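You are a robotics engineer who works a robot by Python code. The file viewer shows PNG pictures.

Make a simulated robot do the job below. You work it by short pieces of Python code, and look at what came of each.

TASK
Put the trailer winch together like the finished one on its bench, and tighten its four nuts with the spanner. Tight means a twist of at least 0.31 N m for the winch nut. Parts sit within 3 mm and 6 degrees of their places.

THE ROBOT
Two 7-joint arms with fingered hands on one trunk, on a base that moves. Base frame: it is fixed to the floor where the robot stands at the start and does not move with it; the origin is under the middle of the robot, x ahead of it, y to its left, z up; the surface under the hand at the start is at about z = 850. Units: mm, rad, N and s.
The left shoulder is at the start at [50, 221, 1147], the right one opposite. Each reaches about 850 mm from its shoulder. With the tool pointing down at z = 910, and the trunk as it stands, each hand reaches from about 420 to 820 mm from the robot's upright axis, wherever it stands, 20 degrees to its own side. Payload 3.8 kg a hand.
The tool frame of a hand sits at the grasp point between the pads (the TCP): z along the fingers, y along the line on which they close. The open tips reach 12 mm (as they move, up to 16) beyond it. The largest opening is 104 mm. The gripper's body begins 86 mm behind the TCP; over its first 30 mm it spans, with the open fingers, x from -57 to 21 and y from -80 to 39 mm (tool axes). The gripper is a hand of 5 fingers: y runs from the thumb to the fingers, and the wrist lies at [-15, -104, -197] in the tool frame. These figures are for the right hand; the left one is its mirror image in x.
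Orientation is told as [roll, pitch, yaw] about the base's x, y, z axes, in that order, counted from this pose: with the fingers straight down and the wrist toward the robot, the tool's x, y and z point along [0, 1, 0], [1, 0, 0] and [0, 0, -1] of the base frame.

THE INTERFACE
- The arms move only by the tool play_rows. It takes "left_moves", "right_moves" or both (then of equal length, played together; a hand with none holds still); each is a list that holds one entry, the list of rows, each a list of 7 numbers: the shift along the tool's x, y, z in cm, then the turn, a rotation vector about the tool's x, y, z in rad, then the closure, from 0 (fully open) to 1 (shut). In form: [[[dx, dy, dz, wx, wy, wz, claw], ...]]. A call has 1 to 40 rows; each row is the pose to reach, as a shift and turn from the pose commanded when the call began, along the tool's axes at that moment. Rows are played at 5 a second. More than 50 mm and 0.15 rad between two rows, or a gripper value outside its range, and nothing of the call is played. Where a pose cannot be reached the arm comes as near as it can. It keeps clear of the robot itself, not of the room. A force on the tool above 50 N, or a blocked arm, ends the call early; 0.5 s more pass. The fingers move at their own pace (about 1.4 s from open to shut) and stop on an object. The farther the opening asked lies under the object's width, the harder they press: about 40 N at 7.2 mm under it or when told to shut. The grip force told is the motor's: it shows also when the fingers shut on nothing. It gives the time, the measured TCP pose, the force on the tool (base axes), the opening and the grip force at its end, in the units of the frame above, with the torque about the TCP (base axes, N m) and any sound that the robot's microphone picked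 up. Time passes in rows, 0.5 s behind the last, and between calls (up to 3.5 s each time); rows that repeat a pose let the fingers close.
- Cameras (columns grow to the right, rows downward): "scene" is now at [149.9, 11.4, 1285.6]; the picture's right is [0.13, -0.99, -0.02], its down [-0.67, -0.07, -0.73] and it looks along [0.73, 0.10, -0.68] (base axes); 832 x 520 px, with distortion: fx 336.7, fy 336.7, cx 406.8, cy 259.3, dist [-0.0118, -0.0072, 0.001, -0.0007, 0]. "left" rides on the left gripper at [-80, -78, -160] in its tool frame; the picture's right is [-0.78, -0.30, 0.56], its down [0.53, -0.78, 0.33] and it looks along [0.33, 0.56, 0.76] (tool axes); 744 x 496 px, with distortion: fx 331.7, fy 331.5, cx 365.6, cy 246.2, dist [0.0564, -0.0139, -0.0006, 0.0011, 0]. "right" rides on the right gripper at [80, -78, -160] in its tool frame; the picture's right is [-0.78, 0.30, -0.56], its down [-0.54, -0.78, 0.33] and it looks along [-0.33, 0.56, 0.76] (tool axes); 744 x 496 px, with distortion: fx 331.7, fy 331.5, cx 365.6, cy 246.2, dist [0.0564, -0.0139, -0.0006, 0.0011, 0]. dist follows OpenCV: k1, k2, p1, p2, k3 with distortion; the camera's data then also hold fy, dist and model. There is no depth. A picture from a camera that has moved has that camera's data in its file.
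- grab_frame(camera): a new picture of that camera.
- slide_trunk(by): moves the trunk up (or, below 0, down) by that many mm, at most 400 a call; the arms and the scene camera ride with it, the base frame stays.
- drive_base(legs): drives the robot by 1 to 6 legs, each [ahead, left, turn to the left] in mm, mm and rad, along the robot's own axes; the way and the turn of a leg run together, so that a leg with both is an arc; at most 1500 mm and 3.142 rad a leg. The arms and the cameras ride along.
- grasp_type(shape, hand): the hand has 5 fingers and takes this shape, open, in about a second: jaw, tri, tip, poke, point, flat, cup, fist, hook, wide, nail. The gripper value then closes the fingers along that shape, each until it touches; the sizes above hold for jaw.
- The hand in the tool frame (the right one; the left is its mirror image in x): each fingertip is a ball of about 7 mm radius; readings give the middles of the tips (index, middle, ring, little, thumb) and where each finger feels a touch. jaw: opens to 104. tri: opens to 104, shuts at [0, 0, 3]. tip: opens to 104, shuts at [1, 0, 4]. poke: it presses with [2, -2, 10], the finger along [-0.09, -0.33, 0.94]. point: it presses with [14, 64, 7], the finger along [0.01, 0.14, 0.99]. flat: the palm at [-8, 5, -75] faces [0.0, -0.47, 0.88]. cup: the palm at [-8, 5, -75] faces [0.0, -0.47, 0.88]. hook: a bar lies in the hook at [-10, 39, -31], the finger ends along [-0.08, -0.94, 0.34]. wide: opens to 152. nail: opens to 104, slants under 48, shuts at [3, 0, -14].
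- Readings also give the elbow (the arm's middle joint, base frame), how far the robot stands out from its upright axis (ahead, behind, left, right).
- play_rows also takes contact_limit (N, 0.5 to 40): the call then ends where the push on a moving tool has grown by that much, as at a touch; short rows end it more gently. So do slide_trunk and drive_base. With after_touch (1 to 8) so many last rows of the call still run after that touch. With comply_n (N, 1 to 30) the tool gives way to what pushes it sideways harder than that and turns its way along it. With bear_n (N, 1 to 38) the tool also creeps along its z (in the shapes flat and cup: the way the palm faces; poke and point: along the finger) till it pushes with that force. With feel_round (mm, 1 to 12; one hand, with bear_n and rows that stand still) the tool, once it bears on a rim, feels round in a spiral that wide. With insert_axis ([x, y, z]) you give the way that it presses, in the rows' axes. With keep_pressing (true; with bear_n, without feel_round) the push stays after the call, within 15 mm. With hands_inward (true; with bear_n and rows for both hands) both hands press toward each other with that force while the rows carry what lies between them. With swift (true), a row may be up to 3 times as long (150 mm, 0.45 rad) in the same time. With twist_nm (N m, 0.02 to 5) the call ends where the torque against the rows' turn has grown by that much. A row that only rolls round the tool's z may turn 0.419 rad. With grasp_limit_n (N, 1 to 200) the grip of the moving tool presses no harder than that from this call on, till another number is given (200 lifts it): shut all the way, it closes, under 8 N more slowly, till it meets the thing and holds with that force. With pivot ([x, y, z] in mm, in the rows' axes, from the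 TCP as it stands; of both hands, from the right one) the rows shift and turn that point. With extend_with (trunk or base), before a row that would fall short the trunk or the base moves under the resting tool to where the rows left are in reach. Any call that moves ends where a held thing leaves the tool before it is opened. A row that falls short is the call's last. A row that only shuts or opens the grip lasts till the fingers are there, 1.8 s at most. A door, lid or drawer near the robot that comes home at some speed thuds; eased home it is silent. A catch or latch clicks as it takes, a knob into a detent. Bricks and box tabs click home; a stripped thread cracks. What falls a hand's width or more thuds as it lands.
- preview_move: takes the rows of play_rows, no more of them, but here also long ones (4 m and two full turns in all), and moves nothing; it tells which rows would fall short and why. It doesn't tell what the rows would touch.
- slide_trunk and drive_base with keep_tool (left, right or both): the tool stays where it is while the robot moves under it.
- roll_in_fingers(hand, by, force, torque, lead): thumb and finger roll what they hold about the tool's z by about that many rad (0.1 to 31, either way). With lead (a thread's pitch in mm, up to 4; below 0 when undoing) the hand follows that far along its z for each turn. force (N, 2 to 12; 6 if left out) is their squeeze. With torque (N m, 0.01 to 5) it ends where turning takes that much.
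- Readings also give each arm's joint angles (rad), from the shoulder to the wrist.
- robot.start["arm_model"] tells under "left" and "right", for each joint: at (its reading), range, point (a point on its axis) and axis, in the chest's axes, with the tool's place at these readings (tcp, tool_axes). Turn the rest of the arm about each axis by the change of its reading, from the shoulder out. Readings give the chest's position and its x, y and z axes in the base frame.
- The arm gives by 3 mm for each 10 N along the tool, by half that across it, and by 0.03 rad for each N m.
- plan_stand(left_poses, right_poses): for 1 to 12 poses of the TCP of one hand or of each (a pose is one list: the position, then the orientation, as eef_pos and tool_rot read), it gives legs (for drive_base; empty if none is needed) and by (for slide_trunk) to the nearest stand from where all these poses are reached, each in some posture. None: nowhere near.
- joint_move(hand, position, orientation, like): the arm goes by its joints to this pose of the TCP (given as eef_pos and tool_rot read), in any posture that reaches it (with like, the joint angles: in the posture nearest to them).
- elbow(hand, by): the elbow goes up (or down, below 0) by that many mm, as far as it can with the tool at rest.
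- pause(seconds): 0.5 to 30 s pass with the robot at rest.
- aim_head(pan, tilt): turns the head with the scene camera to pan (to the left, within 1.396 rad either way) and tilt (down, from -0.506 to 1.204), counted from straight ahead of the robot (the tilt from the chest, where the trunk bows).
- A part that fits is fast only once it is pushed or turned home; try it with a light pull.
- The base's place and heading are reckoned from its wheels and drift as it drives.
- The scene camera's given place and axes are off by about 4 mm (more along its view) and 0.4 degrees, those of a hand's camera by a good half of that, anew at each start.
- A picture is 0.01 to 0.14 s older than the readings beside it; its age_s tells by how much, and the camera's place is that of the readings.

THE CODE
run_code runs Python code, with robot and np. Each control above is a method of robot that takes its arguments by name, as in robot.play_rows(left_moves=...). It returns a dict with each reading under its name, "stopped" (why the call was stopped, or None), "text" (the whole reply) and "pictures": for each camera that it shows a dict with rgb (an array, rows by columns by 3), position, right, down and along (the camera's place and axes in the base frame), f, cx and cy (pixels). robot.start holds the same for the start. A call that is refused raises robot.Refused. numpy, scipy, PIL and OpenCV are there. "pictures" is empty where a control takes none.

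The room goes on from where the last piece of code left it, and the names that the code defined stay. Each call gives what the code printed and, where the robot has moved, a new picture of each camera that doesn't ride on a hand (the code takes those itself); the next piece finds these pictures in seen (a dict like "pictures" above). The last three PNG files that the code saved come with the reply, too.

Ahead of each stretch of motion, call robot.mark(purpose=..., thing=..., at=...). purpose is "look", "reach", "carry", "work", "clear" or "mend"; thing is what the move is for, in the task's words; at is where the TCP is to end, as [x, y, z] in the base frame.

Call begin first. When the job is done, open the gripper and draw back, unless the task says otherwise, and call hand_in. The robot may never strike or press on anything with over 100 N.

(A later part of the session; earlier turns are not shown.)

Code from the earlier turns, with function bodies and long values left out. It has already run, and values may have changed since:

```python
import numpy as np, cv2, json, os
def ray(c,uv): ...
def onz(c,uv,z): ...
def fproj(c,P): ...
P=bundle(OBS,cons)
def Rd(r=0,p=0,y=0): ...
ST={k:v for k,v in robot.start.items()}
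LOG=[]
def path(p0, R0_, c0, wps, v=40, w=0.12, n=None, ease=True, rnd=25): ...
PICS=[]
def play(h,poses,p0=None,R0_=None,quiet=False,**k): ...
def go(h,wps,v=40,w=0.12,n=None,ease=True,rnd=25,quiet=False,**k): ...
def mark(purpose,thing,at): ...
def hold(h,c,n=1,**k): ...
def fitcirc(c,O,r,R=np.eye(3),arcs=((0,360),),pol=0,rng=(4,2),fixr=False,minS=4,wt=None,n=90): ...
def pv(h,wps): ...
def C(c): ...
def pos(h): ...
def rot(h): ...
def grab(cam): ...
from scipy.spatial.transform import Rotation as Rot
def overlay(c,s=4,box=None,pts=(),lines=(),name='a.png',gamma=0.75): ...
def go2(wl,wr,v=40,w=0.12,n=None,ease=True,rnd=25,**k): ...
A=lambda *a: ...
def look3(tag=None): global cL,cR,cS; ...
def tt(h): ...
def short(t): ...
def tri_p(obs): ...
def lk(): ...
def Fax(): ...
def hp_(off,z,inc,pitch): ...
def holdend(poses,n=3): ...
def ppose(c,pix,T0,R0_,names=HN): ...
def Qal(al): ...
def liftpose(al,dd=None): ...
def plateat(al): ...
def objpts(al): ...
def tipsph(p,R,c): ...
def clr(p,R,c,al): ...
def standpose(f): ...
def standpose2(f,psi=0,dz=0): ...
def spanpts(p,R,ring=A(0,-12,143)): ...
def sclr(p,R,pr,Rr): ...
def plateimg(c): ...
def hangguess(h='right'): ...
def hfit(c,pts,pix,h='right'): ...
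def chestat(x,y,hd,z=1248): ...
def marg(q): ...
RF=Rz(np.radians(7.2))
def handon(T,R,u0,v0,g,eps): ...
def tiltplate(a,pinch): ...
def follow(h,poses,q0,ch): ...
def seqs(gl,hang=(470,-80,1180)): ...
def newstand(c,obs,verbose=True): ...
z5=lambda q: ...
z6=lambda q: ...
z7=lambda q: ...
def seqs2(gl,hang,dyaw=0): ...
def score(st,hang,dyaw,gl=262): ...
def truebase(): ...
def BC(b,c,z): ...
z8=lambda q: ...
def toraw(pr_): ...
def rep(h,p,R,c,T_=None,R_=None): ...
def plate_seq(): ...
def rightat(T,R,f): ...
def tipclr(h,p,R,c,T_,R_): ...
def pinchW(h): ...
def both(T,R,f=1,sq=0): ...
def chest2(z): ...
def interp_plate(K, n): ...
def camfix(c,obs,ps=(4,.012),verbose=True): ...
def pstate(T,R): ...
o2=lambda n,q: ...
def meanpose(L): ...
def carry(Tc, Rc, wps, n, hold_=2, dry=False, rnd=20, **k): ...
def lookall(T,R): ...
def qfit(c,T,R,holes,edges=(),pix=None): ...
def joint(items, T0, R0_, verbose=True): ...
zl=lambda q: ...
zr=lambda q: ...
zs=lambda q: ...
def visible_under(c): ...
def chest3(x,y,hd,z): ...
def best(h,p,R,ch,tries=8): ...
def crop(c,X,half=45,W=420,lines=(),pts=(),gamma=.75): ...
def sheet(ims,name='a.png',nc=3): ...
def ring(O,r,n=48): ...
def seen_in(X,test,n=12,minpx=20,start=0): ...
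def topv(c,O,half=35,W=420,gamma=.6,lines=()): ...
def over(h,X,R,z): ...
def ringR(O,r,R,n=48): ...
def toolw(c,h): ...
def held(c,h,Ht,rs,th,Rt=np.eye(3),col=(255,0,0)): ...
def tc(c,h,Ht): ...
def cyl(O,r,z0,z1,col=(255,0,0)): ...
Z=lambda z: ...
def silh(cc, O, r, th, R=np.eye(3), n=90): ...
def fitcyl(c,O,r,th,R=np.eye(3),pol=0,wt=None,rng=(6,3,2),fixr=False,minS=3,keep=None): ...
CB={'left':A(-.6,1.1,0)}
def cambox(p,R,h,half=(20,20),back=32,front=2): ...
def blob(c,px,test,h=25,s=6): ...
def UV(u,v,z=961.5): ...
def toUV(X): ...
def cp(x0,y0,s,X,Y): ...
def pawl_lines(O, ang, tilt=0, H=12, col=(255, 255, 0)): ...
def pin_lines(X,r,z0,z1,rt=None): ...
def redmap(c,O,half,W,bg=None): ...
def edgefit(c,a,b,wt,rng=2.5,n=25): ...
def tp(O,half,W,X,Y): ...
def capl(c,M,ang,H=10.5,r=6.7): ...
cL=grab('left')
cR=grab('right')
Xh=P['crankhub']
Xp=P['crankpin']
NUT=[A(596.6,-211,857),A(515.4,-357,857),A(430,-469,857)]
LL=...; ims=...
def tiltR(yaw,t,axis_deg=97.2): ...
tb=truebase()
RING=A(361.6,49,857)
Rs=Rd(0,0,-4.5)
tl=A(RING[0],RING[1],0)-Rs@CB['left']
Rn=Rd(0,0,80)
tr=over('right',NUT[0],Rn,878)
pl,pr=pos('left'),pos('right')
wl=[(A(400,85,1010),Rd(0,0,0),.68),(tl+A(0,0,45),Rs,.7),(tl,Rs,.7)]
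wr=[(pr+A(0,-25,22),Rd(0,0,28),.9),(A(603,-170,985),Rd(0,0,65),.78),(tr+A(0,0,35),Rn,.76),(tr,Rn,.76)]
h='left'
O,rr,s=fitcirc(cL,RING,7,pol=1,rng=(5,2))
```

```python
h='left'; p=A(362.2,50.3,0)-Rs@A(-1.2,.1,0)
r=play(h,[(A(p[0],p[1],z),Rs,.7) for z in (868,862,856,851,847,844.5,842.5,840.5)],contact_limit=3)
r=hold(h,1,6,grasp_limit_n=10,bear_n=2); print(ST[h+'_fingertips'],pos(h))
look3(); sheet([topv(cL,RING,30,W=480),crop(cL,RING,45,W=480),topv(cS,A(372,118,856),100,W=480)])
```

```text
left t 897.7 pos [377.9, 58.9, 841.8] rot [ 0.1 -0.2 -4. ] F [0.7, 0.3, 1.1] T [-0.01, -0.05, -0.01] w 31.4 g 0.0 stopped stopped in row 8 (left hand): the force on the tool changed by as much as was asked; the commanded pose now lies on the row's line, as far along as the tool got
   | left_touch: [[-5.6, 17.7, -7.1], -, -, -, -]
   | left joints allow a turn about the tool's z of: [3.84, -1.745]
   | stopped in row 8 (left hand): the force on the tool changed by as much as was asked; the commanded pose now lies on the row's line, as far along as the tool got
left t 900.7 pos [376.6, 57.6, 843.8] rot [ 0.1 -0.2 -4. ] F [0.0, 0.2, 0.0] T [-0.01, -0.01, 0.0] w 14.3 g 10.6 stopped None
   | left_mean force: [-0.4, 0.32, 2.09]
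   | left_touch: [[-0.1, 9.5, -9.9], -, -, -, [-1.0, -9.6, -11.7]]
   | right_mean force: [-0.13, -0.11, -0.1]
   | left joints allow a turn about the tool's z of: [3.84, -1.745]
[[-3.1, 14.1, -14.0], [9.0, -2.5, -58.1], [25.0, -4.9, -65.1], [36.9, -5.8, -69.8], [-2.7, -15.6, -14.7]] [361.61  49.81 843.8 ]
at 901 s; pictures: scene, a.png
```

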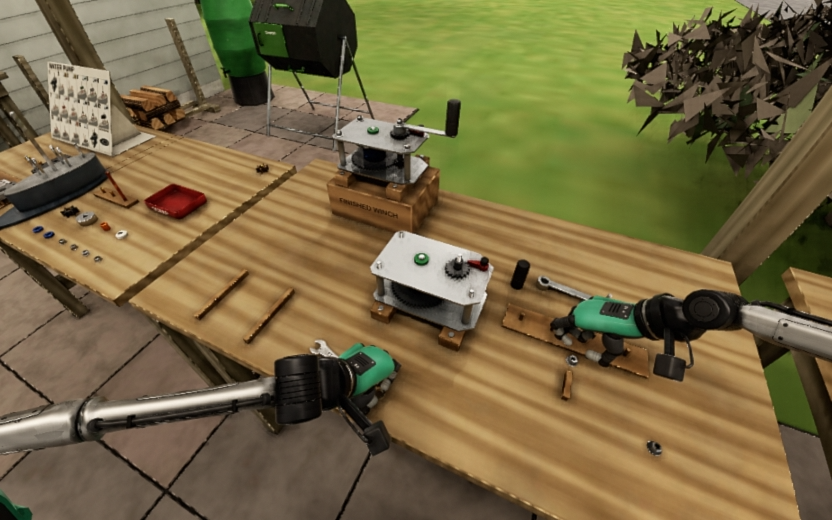

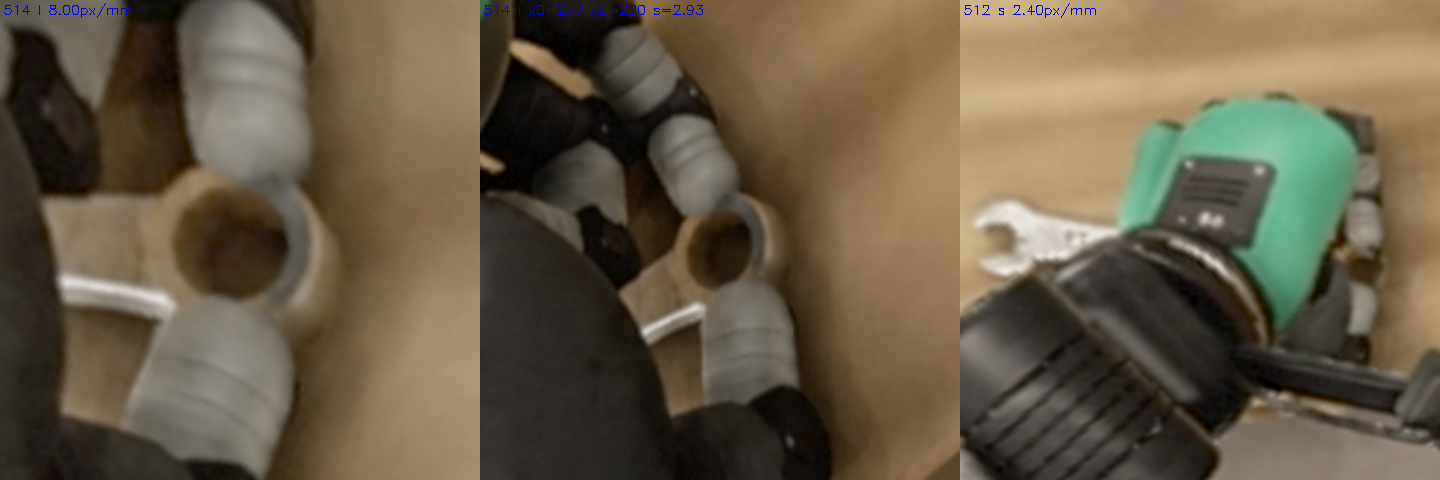

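```python
PINCH=A(-2.5,-.5,-13)
def spose(X,yaw,t=0,zc=858.3):
    R=Rd(0,0,yaw); R=Rot.from_rotvec(np.radians(t)*R[:,1]).as_matrix()@R   # t>0: top leans away from the spanner's head
    return A(X[0],X[1],zc)-R@PINCH,R
p_,R_=spose((0,0),-83,40); print(R_[:,2],R_[:,0])
pc=pos(h)+rot(h)@PINCH; print(pc)
wps=[(*spose((350,44),-22),1),(*spose((339,41),-48),1),(*spose((338,46),-72),1),(*spose(UV(-232,-10),-81),1),(*spose(UV(-215,-2),-83),1)]
print(short(pv(h,[(w[0],w[1]) for w in wps])))
# head tip clearance to the front-left foot
for X,y in (((350,44),-22),((339,41),-48),((338,44),-60),((338,46),-72),(UV(-232,-10),-81)):
    d=A(np.cos(np.radians(y+90)),np.sin(np.radians(y+90)),0); print(toUV(A(X[0],X[1],0)+163*d).round())
print([toUV(onz(C(cS),q,880)).round() for q in ((386,315),(393,310))],[toUV(onz(C(PICS[508]),q,880)).round() for q in ((340+415/3,40+900/3),(340+505/3,40+860/3),(340+880/3,40+680/3),(340+1035/3,40+600/3))])
```

```text
[ 0.64  0.08 -0.77] [0.76 0.09 0.64]
[360.87  47.35 856.8 ]
every row is in reach
[-152.  118.    0.]
[-109.   67.    0.]
[-94.  40.   0.]
[-84.   9.   0.]
[-69.  -5.   0.]
[array([-89.,  33., 880.]), array([-72.,  26., 880.])] [array([-91.,  56., 880.]), array([-92.,  27., 880.]), array([-91., -78., 880.]), array([ -89., -115.,  880.])]
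at 901 s; pictures: scene
```

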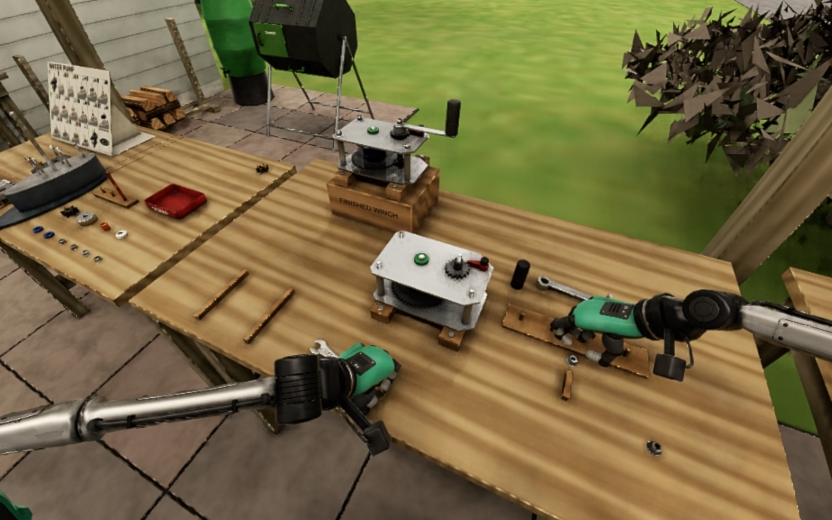

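```python
wps=[(*spose((351,38),-20),1),(*spose((339,27),-45),1),(*spose((336,25),-66),1),(*spose((339,32),-80),1),(*spose(UV(-225,-12),-83),1)]
print(short(pv(h,[(w[0],w[1]) for w in wps])))
mark('carry','spanner',wps[-1][0])
r=go(h,wps,v=14,w=.085,rnd=6); print(tt(h))
look3(); overlay(C(cS),4,box=(280,230,520,430),name='a.png'); overlay(C(cL),1,name='b.png'); overlay(C(cR),1,name='c.png')
```

```text
every row is in reach
left t 905.1 pos [373.2, 65.9, 843.6] rot [ -0.2  -0.2 -82.3] F [-0.2, 0.2, -0.2] T [0.01, 0.01, -0.01] w 14.1 g 10.1 stopped None
   | left_touch: [[0.2, 8.5, -10.0], -, -, -, [-0.5, -10.8, -12.6]]
   | left joints allow a turn about the tool's z of: [2.618, -2.793]
[0.2, 8.5, -10.0] None [-0.5, -10.8, -12.6]
at 905 s; pictures: scene, a.png, b.png, c.png
```

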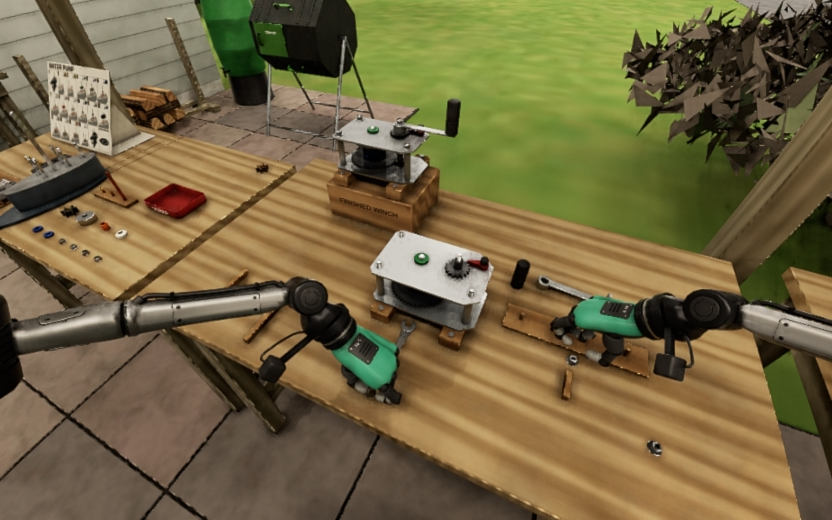

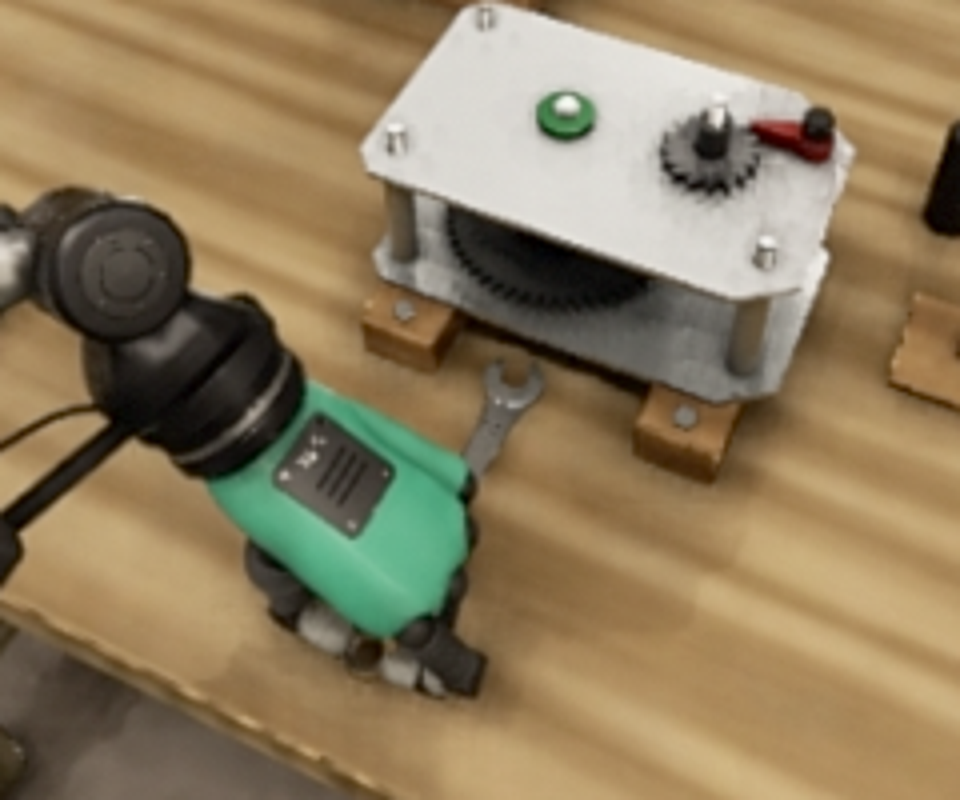

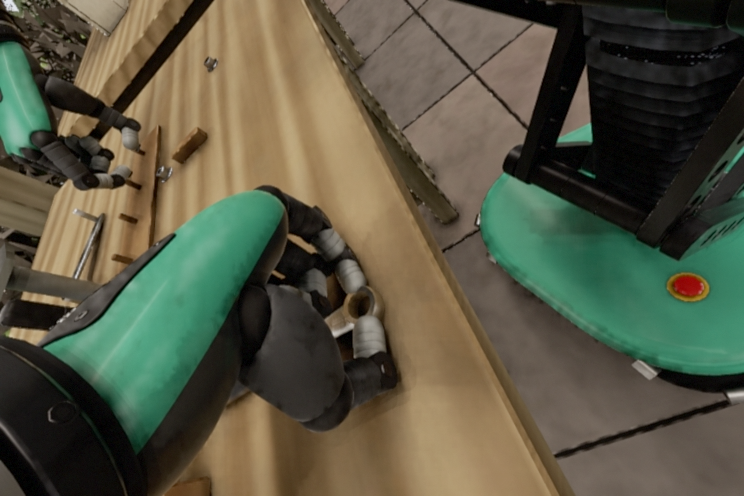

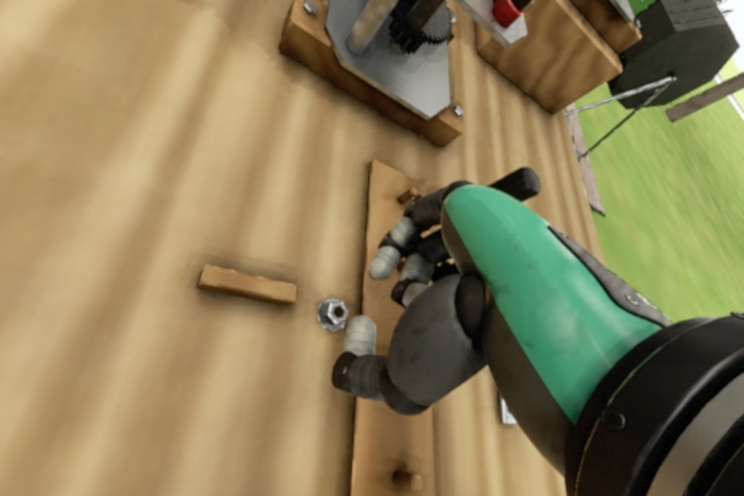

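```python
t1=[toUV(onz(C(cS),cp(280,230,4,*q),855)) for q in ((494,364),(536,364),(514,387))]; print(np.round(t1,1), toUV(pos(h)+rot(h)@PINCH))
wps=[(*spose(UV(-220,-8),-83,12,858.6),1),(*spose(UV(-210,-2),-83,32,859.3),1)]
print(short(pv(h,[(w[0],w[1]) for w in wps])))
mark('work','fourth nut',spose(UV(-70,0),-83,40)[0])
r=go(h,wps,v=14,w=.085,rnd=6); print(tt(h))
look3(); overlay(C(cS),4,box=(280,230,520,430),name='a.png'); overlay(C(cL),1,name='b.png',gamma=.6); sheet([crop(cL,UV(0,0,855),70,W=800,gamma=.45)],'c.png',1)
```

```text
[[-71.3   5.3 855. ]
 [-62.7 -13.6 855. ]
 [-79.5  -9.3 855. ]] [-224.43  -11.05  856.61]
every row is in reach
left t 907.2 pos [391.8, 78.0, 850.1] rot [ 31.8   0.5 -81.9] F [-0.6, -0.1, 0.0] T [0.0, 0.04, 0.02] w 13.3 g 10.6 stopped None
   | left_touch: [[-0.7, 8.9, -9.7], -, -, -, [-1.0, -10.5, -12.0]]
   | left joints allow a turn about the tool's z of: [3.665, -1.745]
[-0.7, 8.9, -9.7] None [-1.0, -10.5, -12.0]
at 907 s; pictures: scene, a.png, b.png, c.png
```

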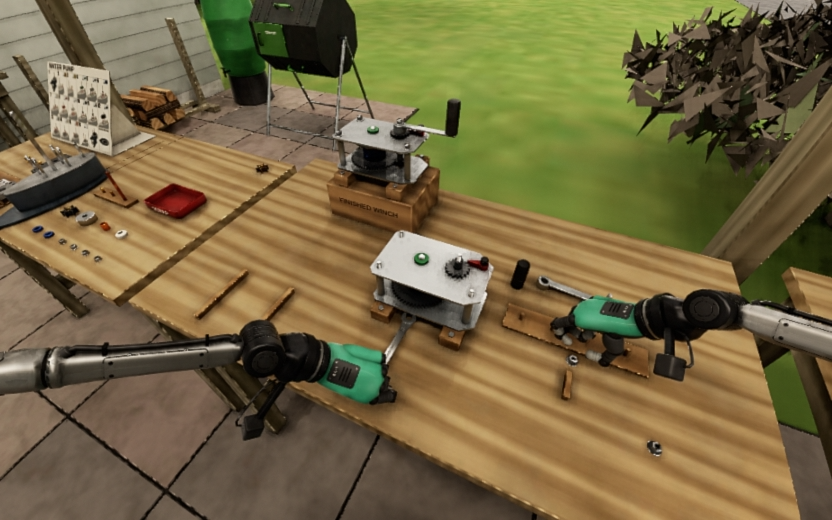

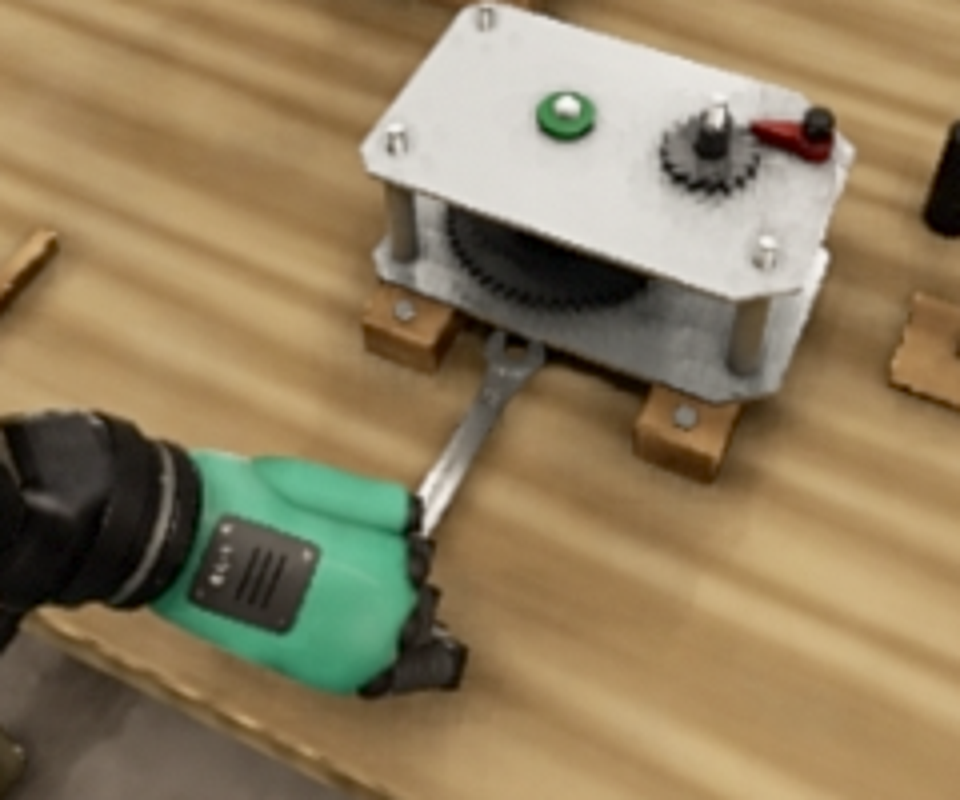

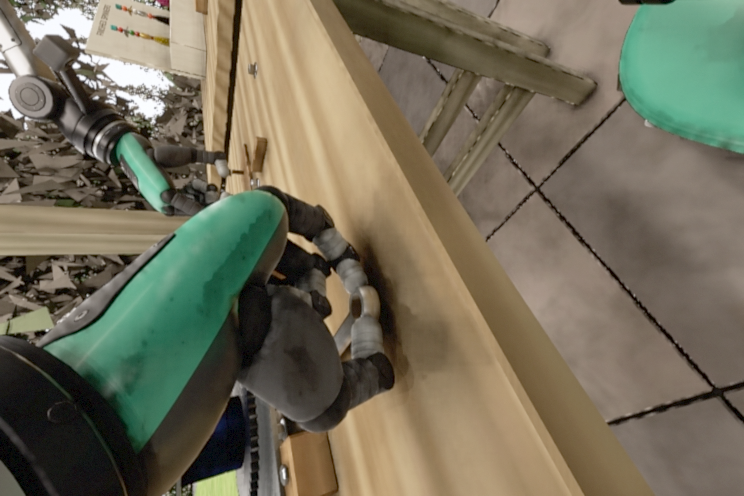

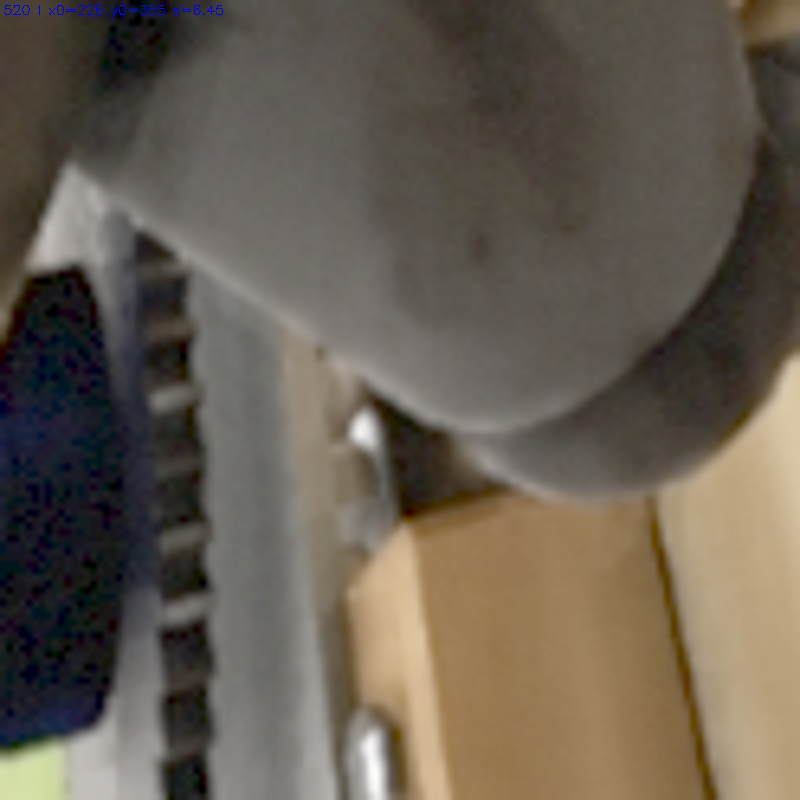

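```python
cc=C(cL); print(toUV(cc['position']))
for q in ((368,408),(362,548),(392,478),(365,478)):
    o,d=ray(cc,cp(226,356,6.45,*q)); o=toUV(o); d=RF.T@d
    print(q,[(o+d*(u-o[0])/d[0]).round(1) for u in (30,41)])
print('foot corner',[toUV(onz(cc,cp(226,356,6.45,*q),z)).round(1) for q,z in(((408,522),880),((645,492),850))])
print('431',[toUV(onz(C(PICS[431]),cp(100,170,6,*q),851)).round(1) for q in ((615,278),(650,262),(685,275))])
t1=[toUV(onz(C(cS),cp(280,230,4,*q),855)) for q in ((494,334),(538,340),(515,363))]; print(np.round(t1,1), toUV(pos(h)+rot(h)@PINCH))
N4=UV(41,2,850)
sheet([crop(cL,N4,30,W=500,gamma=.45,lines=[(ring(N4+A(0,0,1),10.5),(255,0,0)),(ring(N4+A(0,0,9),7),(255,255,0))]),topv(cS,UV(-110,0,855),70,W=500),crop(PICS[431],N4,30,W=500,gamma=.45,lines=[(ring(N4+A(0,0,1),10.5),(255,0,0))])])
```

```text
[-352.46   73.72  941.93]
(368, 408) [array([ 30. ,  -6.1, 853.3]), array([ 41. ,  -8.4, 850.8])]
(362, 548) [array([ 30. ,  12.8, 857.2]), array([ 41. ,  11.1, 854.7])]
(392, 478) [array([ 30. ,   4.6, 851.2]), array([ 41. ,   2.6, 848.6])]
(365, 478) [array([ 30. ,   3.5, 855.3]), array([ 41. ,   1.5, 852.8])]
foot corner [array([-95.5,  31.7, 880. ]), array([-82.5,  33.4, 850. ])]
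431 [array([ 50.9,   8.1, 851. ]), array([ 53.4,   0.6, 851. ]), array([ 50.3,  -4.1, 851. ])]
[[-54.8  13.2 855. ]
 [-48.9  -8.6 855. ]
 [-66.5  -3.8 855. ]] [-210.84   -1.81  859.84]
at 907 s; pictures: a.png
```

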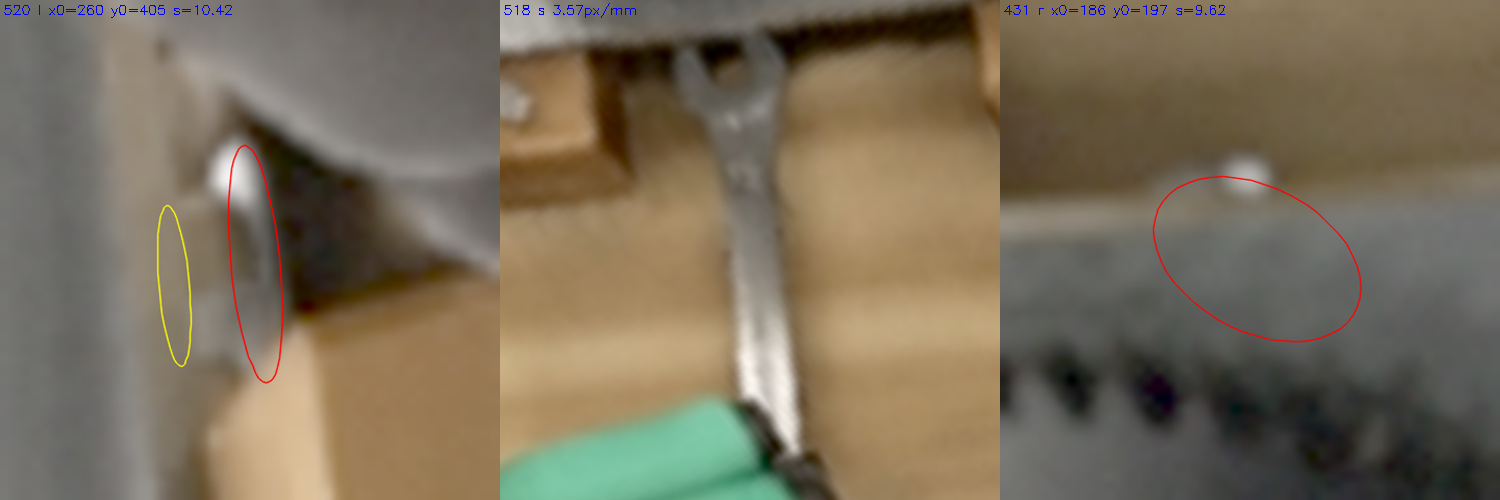

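```python
wps=[(*spose(UV(-160,-2),-83,38,859.3),1),(*spose(UV(-115,-2),-83,42,859.3),1),(*spose(UV(-70,-7),-85.5,43,859.3),1)]
print(short(pv(h,[(w[0],w[1]) for w in wps])))
r=go(h,wps,v=6,w=.085,rnd=6,contact_limit=6); print(tt(h),toUV(pos(h)+rot(h)@PINCH))
look3(); overlay(C(cS),4,box=(280,230,520,430),name='a.png'); overlay(C(cL),1,name='b.png',gamma=.6); overlay(C(cR),3,box=(260,0,560,200),name='c.png')
```

```text
every row is in reach
left t 913.0 pos [508.8, 90.9, 850.4] rot [ 42.5  -0.4 -83.4] F [-1.3, 0.2, -0.4] T [0.0, -0.03, 0.04] w 13.7 g 9.8 stopped stopped in row 22 (left hand): the force on the tool changed by as much as was asked; the commanded pose now lies on the row's line, as far along as the tool got
   | left_touch: [[-1.3, 8.2, -11.7], -, -, -, [-2.1, -10.7, -12.1]]
   | left joints allow a turn about the tool's z of: [3.665, -2.793]
   | stopped in row 22 (left hand): the force on the tool changed by as much as was asked; the commanded pose now lies on the row's line, as far along as the tool got
[-1.3, 8.2, -11.7] None [-2.1, -10.7, -12.1] [-94.82  -4.96 858.29]
at 913 s; pictures: scene, a.png, b.png, c.png
```

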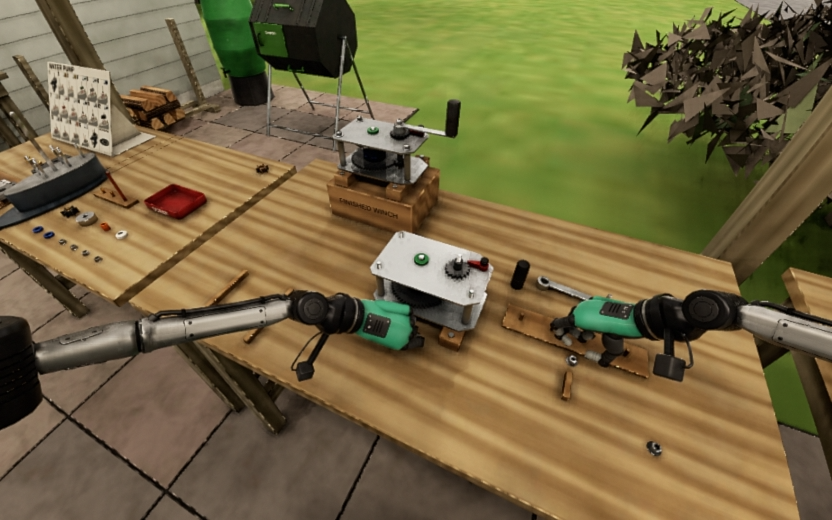

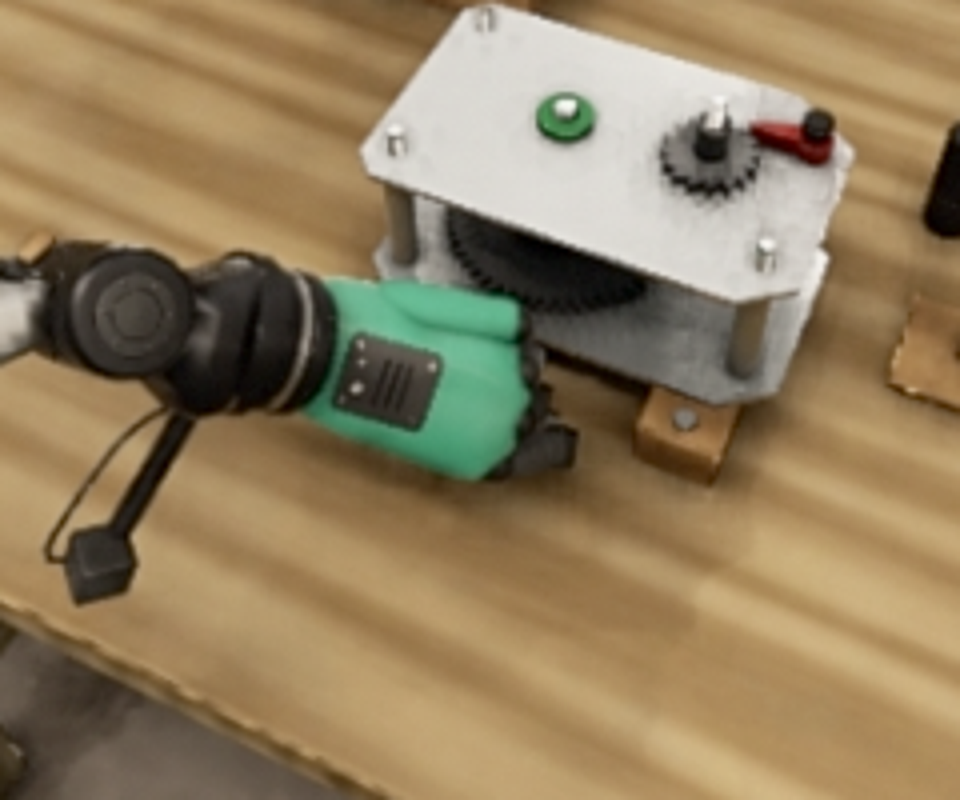

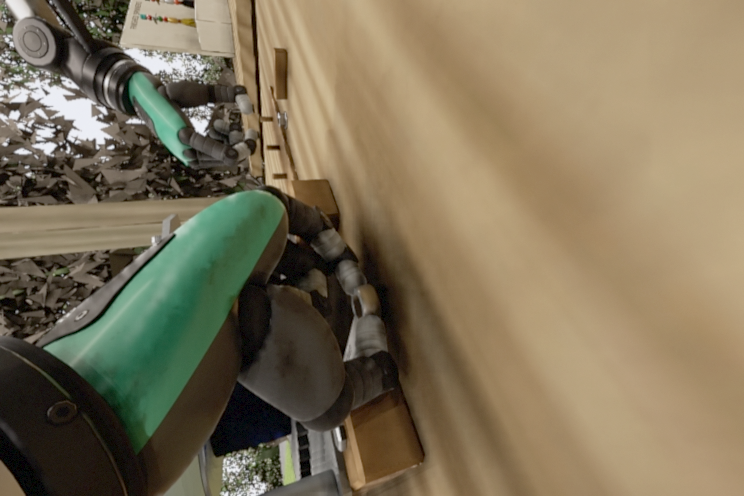

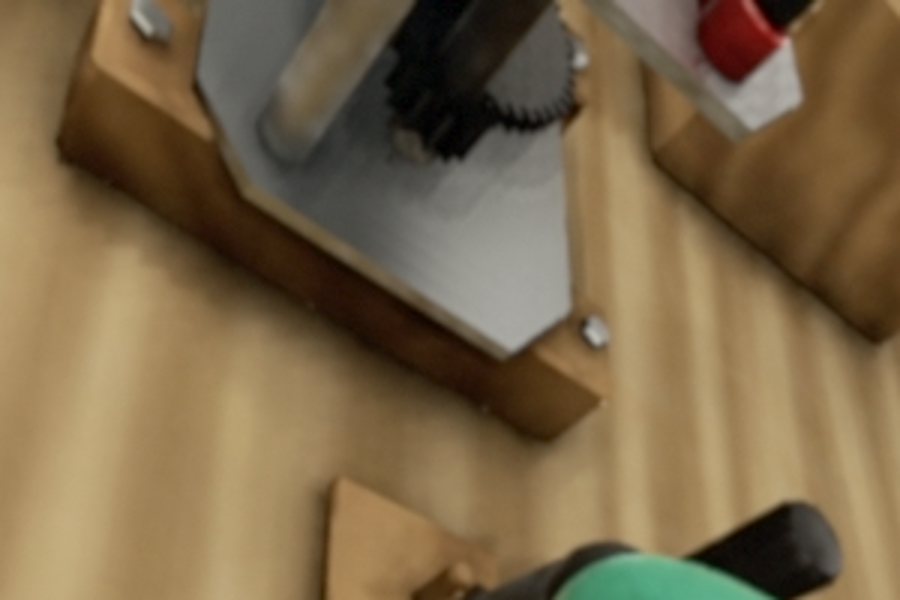

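```python
wps=[(*spose(UV(-98,-14),-81,43,863),1),(*spose(UV(-96,-24),-77.5,43,868),1),(*spose(UV(-71,-25),-78.5,43,868),1)]
print(short(pv(h,[(w[0],w[1]) for w in wps])))
r=go(h,wps,v=5,w=.085,rnd=4,contact_limit=5); print(tt(h),toUV(pos(h)+rot(h)@PINCH))
look3(); overlay(C(cS),4,box=(280,200,520,400),name='a.png'); overlay(C(cL),1,name='b.png',gamma=.6); overlay(C(cR),3,box=(260,0,560,200),name='c.png')
```

```text
every row is in reach
left t 915.7 pos [535.3, 76.0, 859.8] rot [ 43.1   0.3 -77.6] F [-1.3, 0.2, 1.4] T [-0.08, 0.0, -0.04] w 13.6 g 9.9 stopped None
   | left_touch: [[-1.0, 8.3, -12.0], [9.8, 24.9, -23.0], -, -, [-3.7, -10.3, -12.2]]
   | left joints allow a turn about the tool's z of: [3.665, -1.396]
[-1.0, 8.3, -12.0] [9.8, 24.9, -23.0] [-3.7, -10.3, -12.2] [-70.77 -24.58 867.58]
at 916 s; pictures: scene, a.png, b.png, c.png
```

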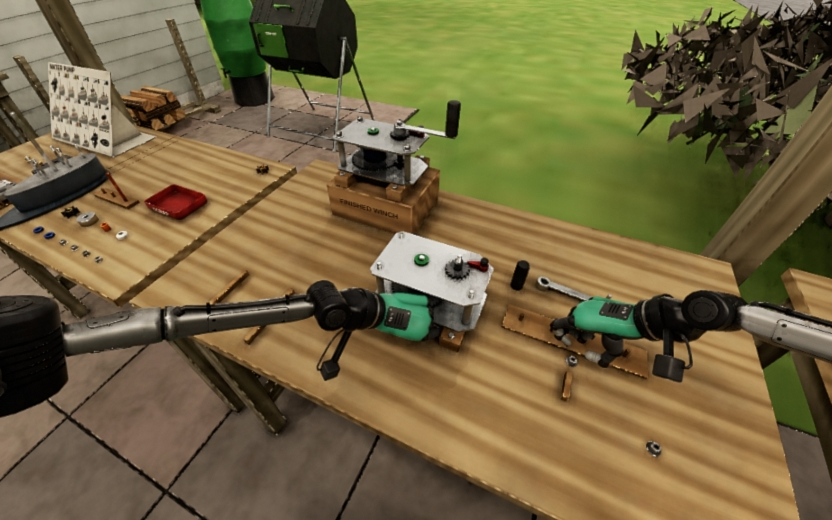

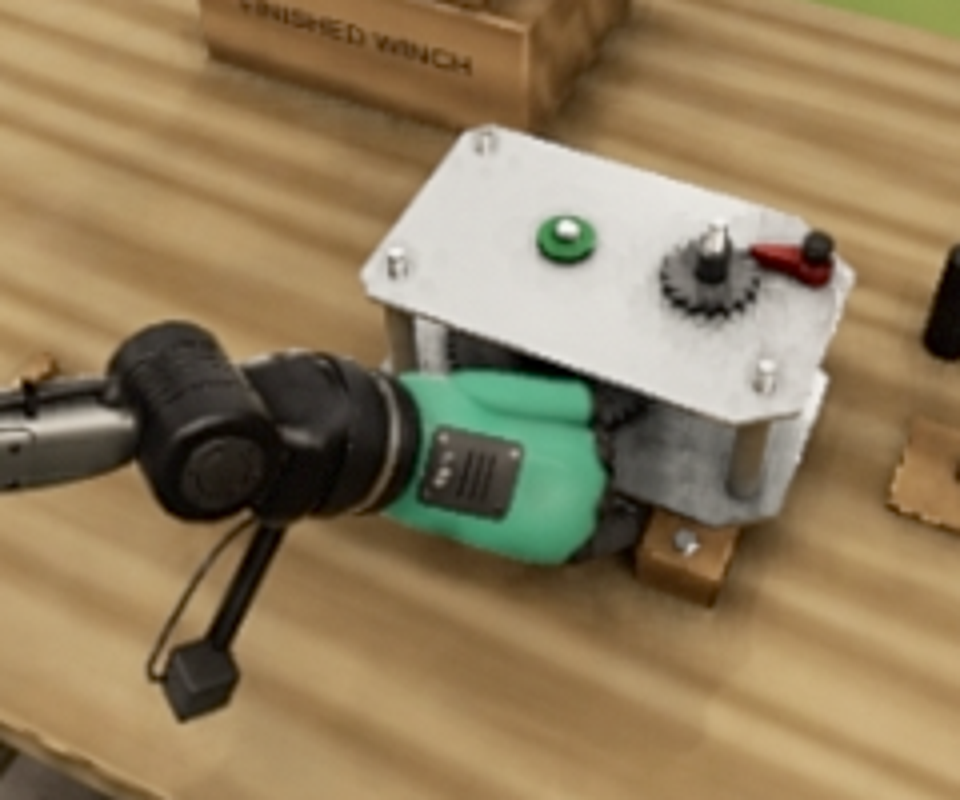

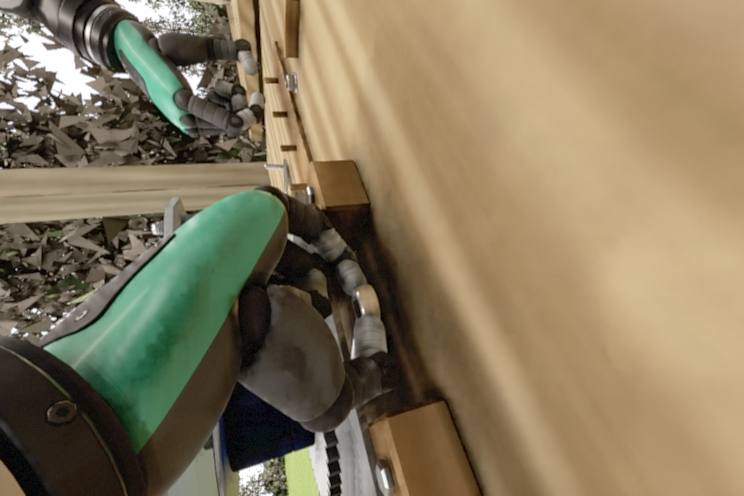

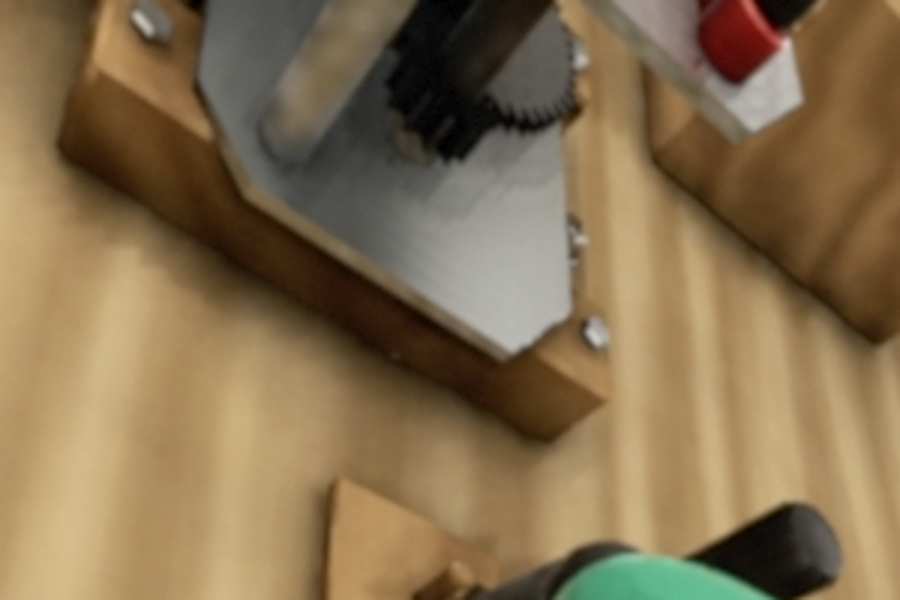

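```python
q=cp(260,0,3,577,237); print([toUV(onz(C(cR),q,z)).round(1) for z in (851,855,859)])
N4=UV(95,-10,850)
sheet([crop(cR,N4,35,W=600,gamma=.6,lines=[(ring(N4+A(0,0,1),10.5),(255,0,0)),(ring(N4+A(0,0,9),7),(255,255,0))]),crop(cR,N4,35,W=600,gamma=.6)],nc=2)
```

```text
[array([111.9,   6.3, 851. ]), array([107. ,  -1.5, 855. ]), array([102.1,  -9.4, 859. ])]
at 916 s; pictures: a.png
```

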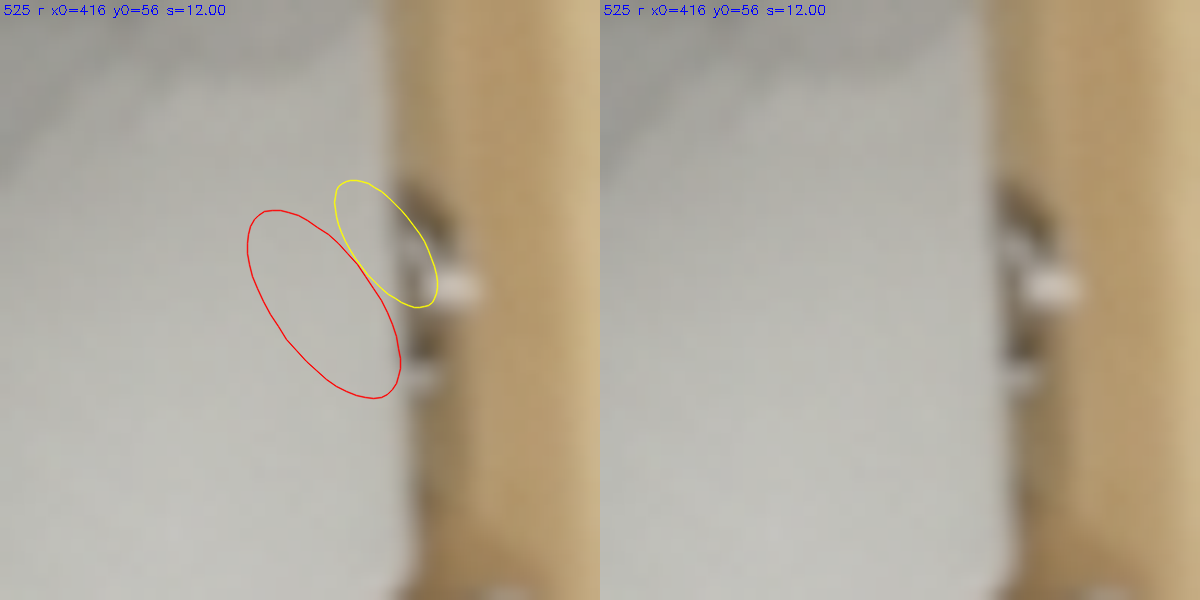

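```python
wps=[(*spose(UV(-98,-25),-78.5,43,868),1),(*spose(UV(-140,-24),-81,36,862),1),(*spose(UV(-225,-22),-83,14,858.5),1),(*spose(UV(-240,-22),-83,10,857.5),1)]
mark('carry','spanner',wps[-1][0])
r=go(h,wps,v=15,w=.085,rnd=8); print(tt(h),toUV(pos(h)+rot(h)@PINCH))
p=pos(h); R=rot(h); RLw=Rd(0,0,-45); PLw=A(430,320,1010)
mark('clear','spanner',PLw)
rows=[(p,R,.76),(p+A(0,0,1),R,.7),(p+A(0,0,10),R,.7)]+path(p+A(0,0,10),R,.7,[(p+A(0,15,70),None,.7),(A(385,220,1000),Rd(0,0,-58),.7),(PLw,RLw,.7)],v=38,rnd=30)
r=play(h,rows)
look3(); overlay(C(cS),4,box=(280,200,520,420),name='a.png'); overlay(C(cL),1,name='b.png',gamma=.7)
sheet([topv(cR,NUT[0]+A(0,0,2),18,W=540),crop(cR,N4,35,W=540,gamma=.6)],'c.png',2)
```

```text
left t 919.0 pos [362.8, 53.8, 846.0] rot [  9.8  -0.2 -82.6] F [0.1, -0.5, -0.7] T [0.01, -0.02, 0.02] w 13.6 g 9.7 stopped None
   | left_touch: [[-1.5, 8.3, -10.8], -, -, -, [-1.9, -10.0, -11.5]]
   | left joints allow a turn about the tool's z of: [3.491, -3.316]
[-1.5, 8.3, -10.8] None [-1.9, -10.0, -11.5] [-238.63  -21.56  858.38]
left t 923.2 pos [439.1, 330.4, 1011.0] rot [ -0.1  -0.1 -44.3] F [0.4, 0.1, 0.1] T [0.04, -0.04, 0.01] w 31.0 g 0.0 stopped None
   | left joints allow a turn about the tool's z of: [1.92, -3.84]
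at 923 s; pictures: scene, a.png, b.png, c.png
```

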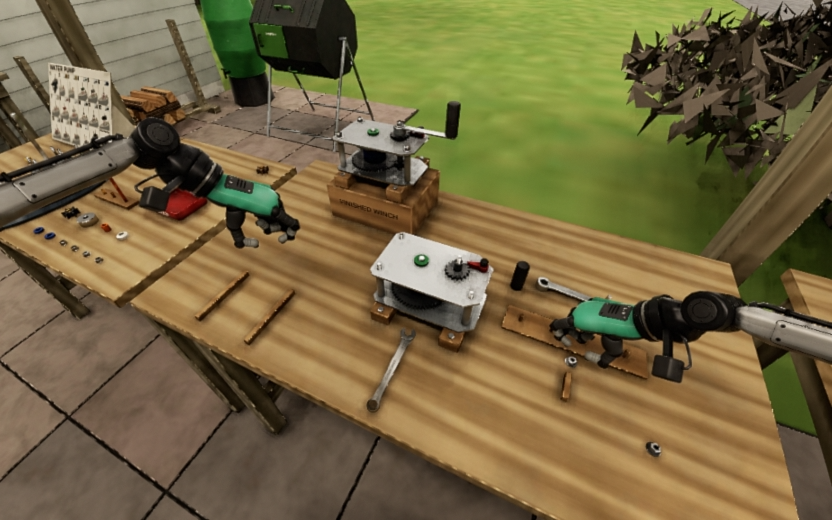

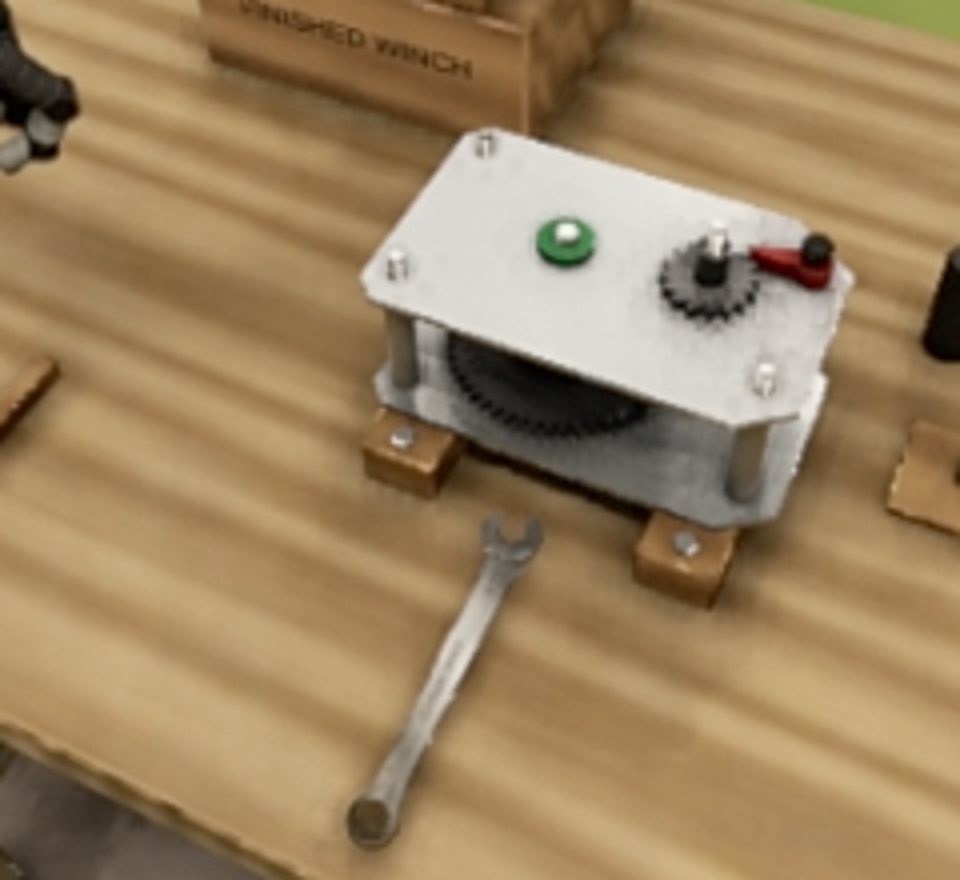

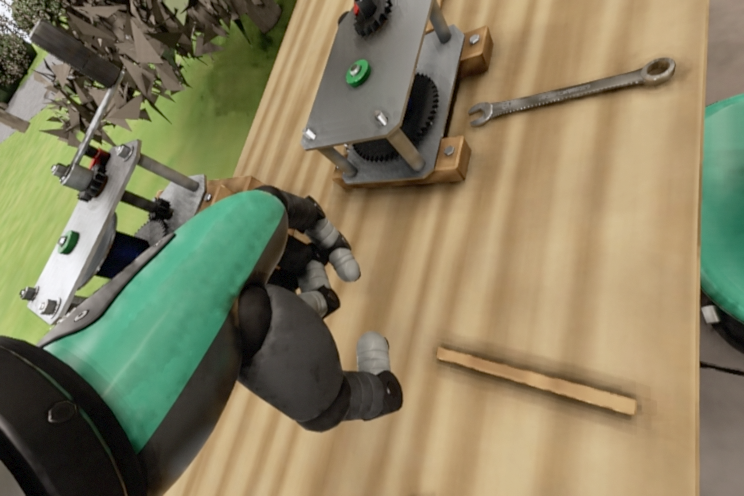

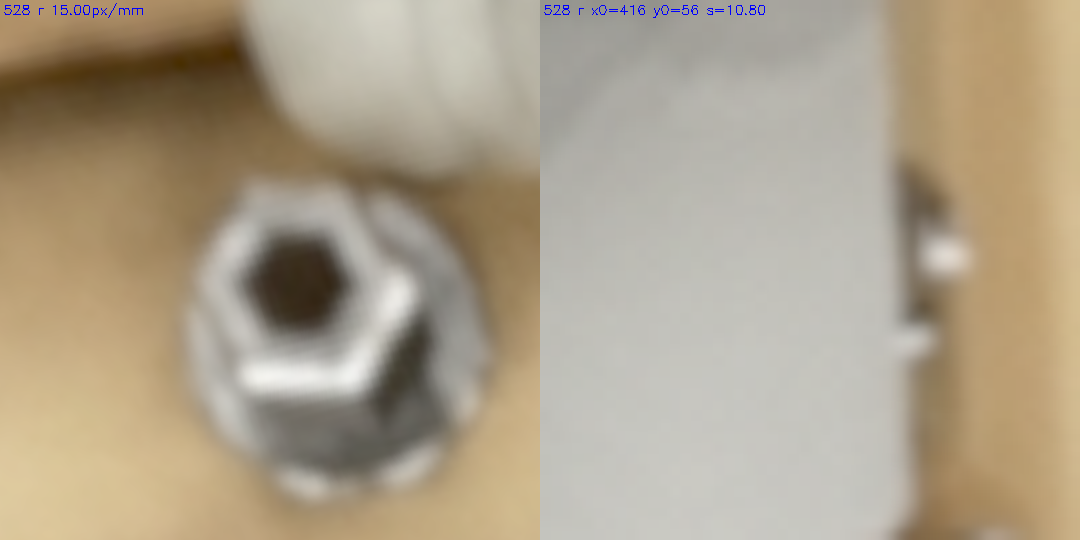

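```python
h='right'; O,rr,s=fitcirc(cR,A(595.7,-212.9,859),3.6,pol=1,rng=(3,2)); print(O,rr,s)
Rn=Rd(0,0,60); CB['right']=A(4.2,-1.8,0); p=A(O[0],O[1],0)-Rn@CB['right']
mark('reach','nut',A(p[0],p[1],845))
r=go(h,[(A(p[0],p[1],860),Rn,.85)],v=8,w=.09)
cR=grab('right'); O,rr,s=fitcirc(cR,O,3.6,pol=1,rng=(3,2)); print(O,rr,s,'tool',rot(h).T@(O-pos(h)),ST[h+'_fingertips'])
sheet([crop(cR,O+A(0,0,5),25,W=540,gamma=.6,lines=[(ring(O,rr),(255,0,0))])],nc=1)
```

```text
[ 595.64 -212.82  859.  ] 3.5948682078225875 (77, 75, 0.14)
right t 924.9 pos [618.2, -201.9, 859.4] rot [ 0.2  0.  60.8] F [0.2, 0.8, 0.2] T [0.0, -0.02, -0.01] w 15.4 g 0.2 stopped None
   | right joints allow a turn about the tool's z of: [0.0, 0.0]
[ 595.16 -211.75  859.  ] 3.509103362854477 (42, 31, 0.37) tool [ 4.43 -0.99  0.42] [[3.5, 13.7, -13.8], [-9.5, -4.0, -47.7], [-24.6, -7.1, -55.7], [-36.3, -8.0, -61.3], [3.0, -15.8, -16.1]]
at 925 s; pictures: scene, a.png
```

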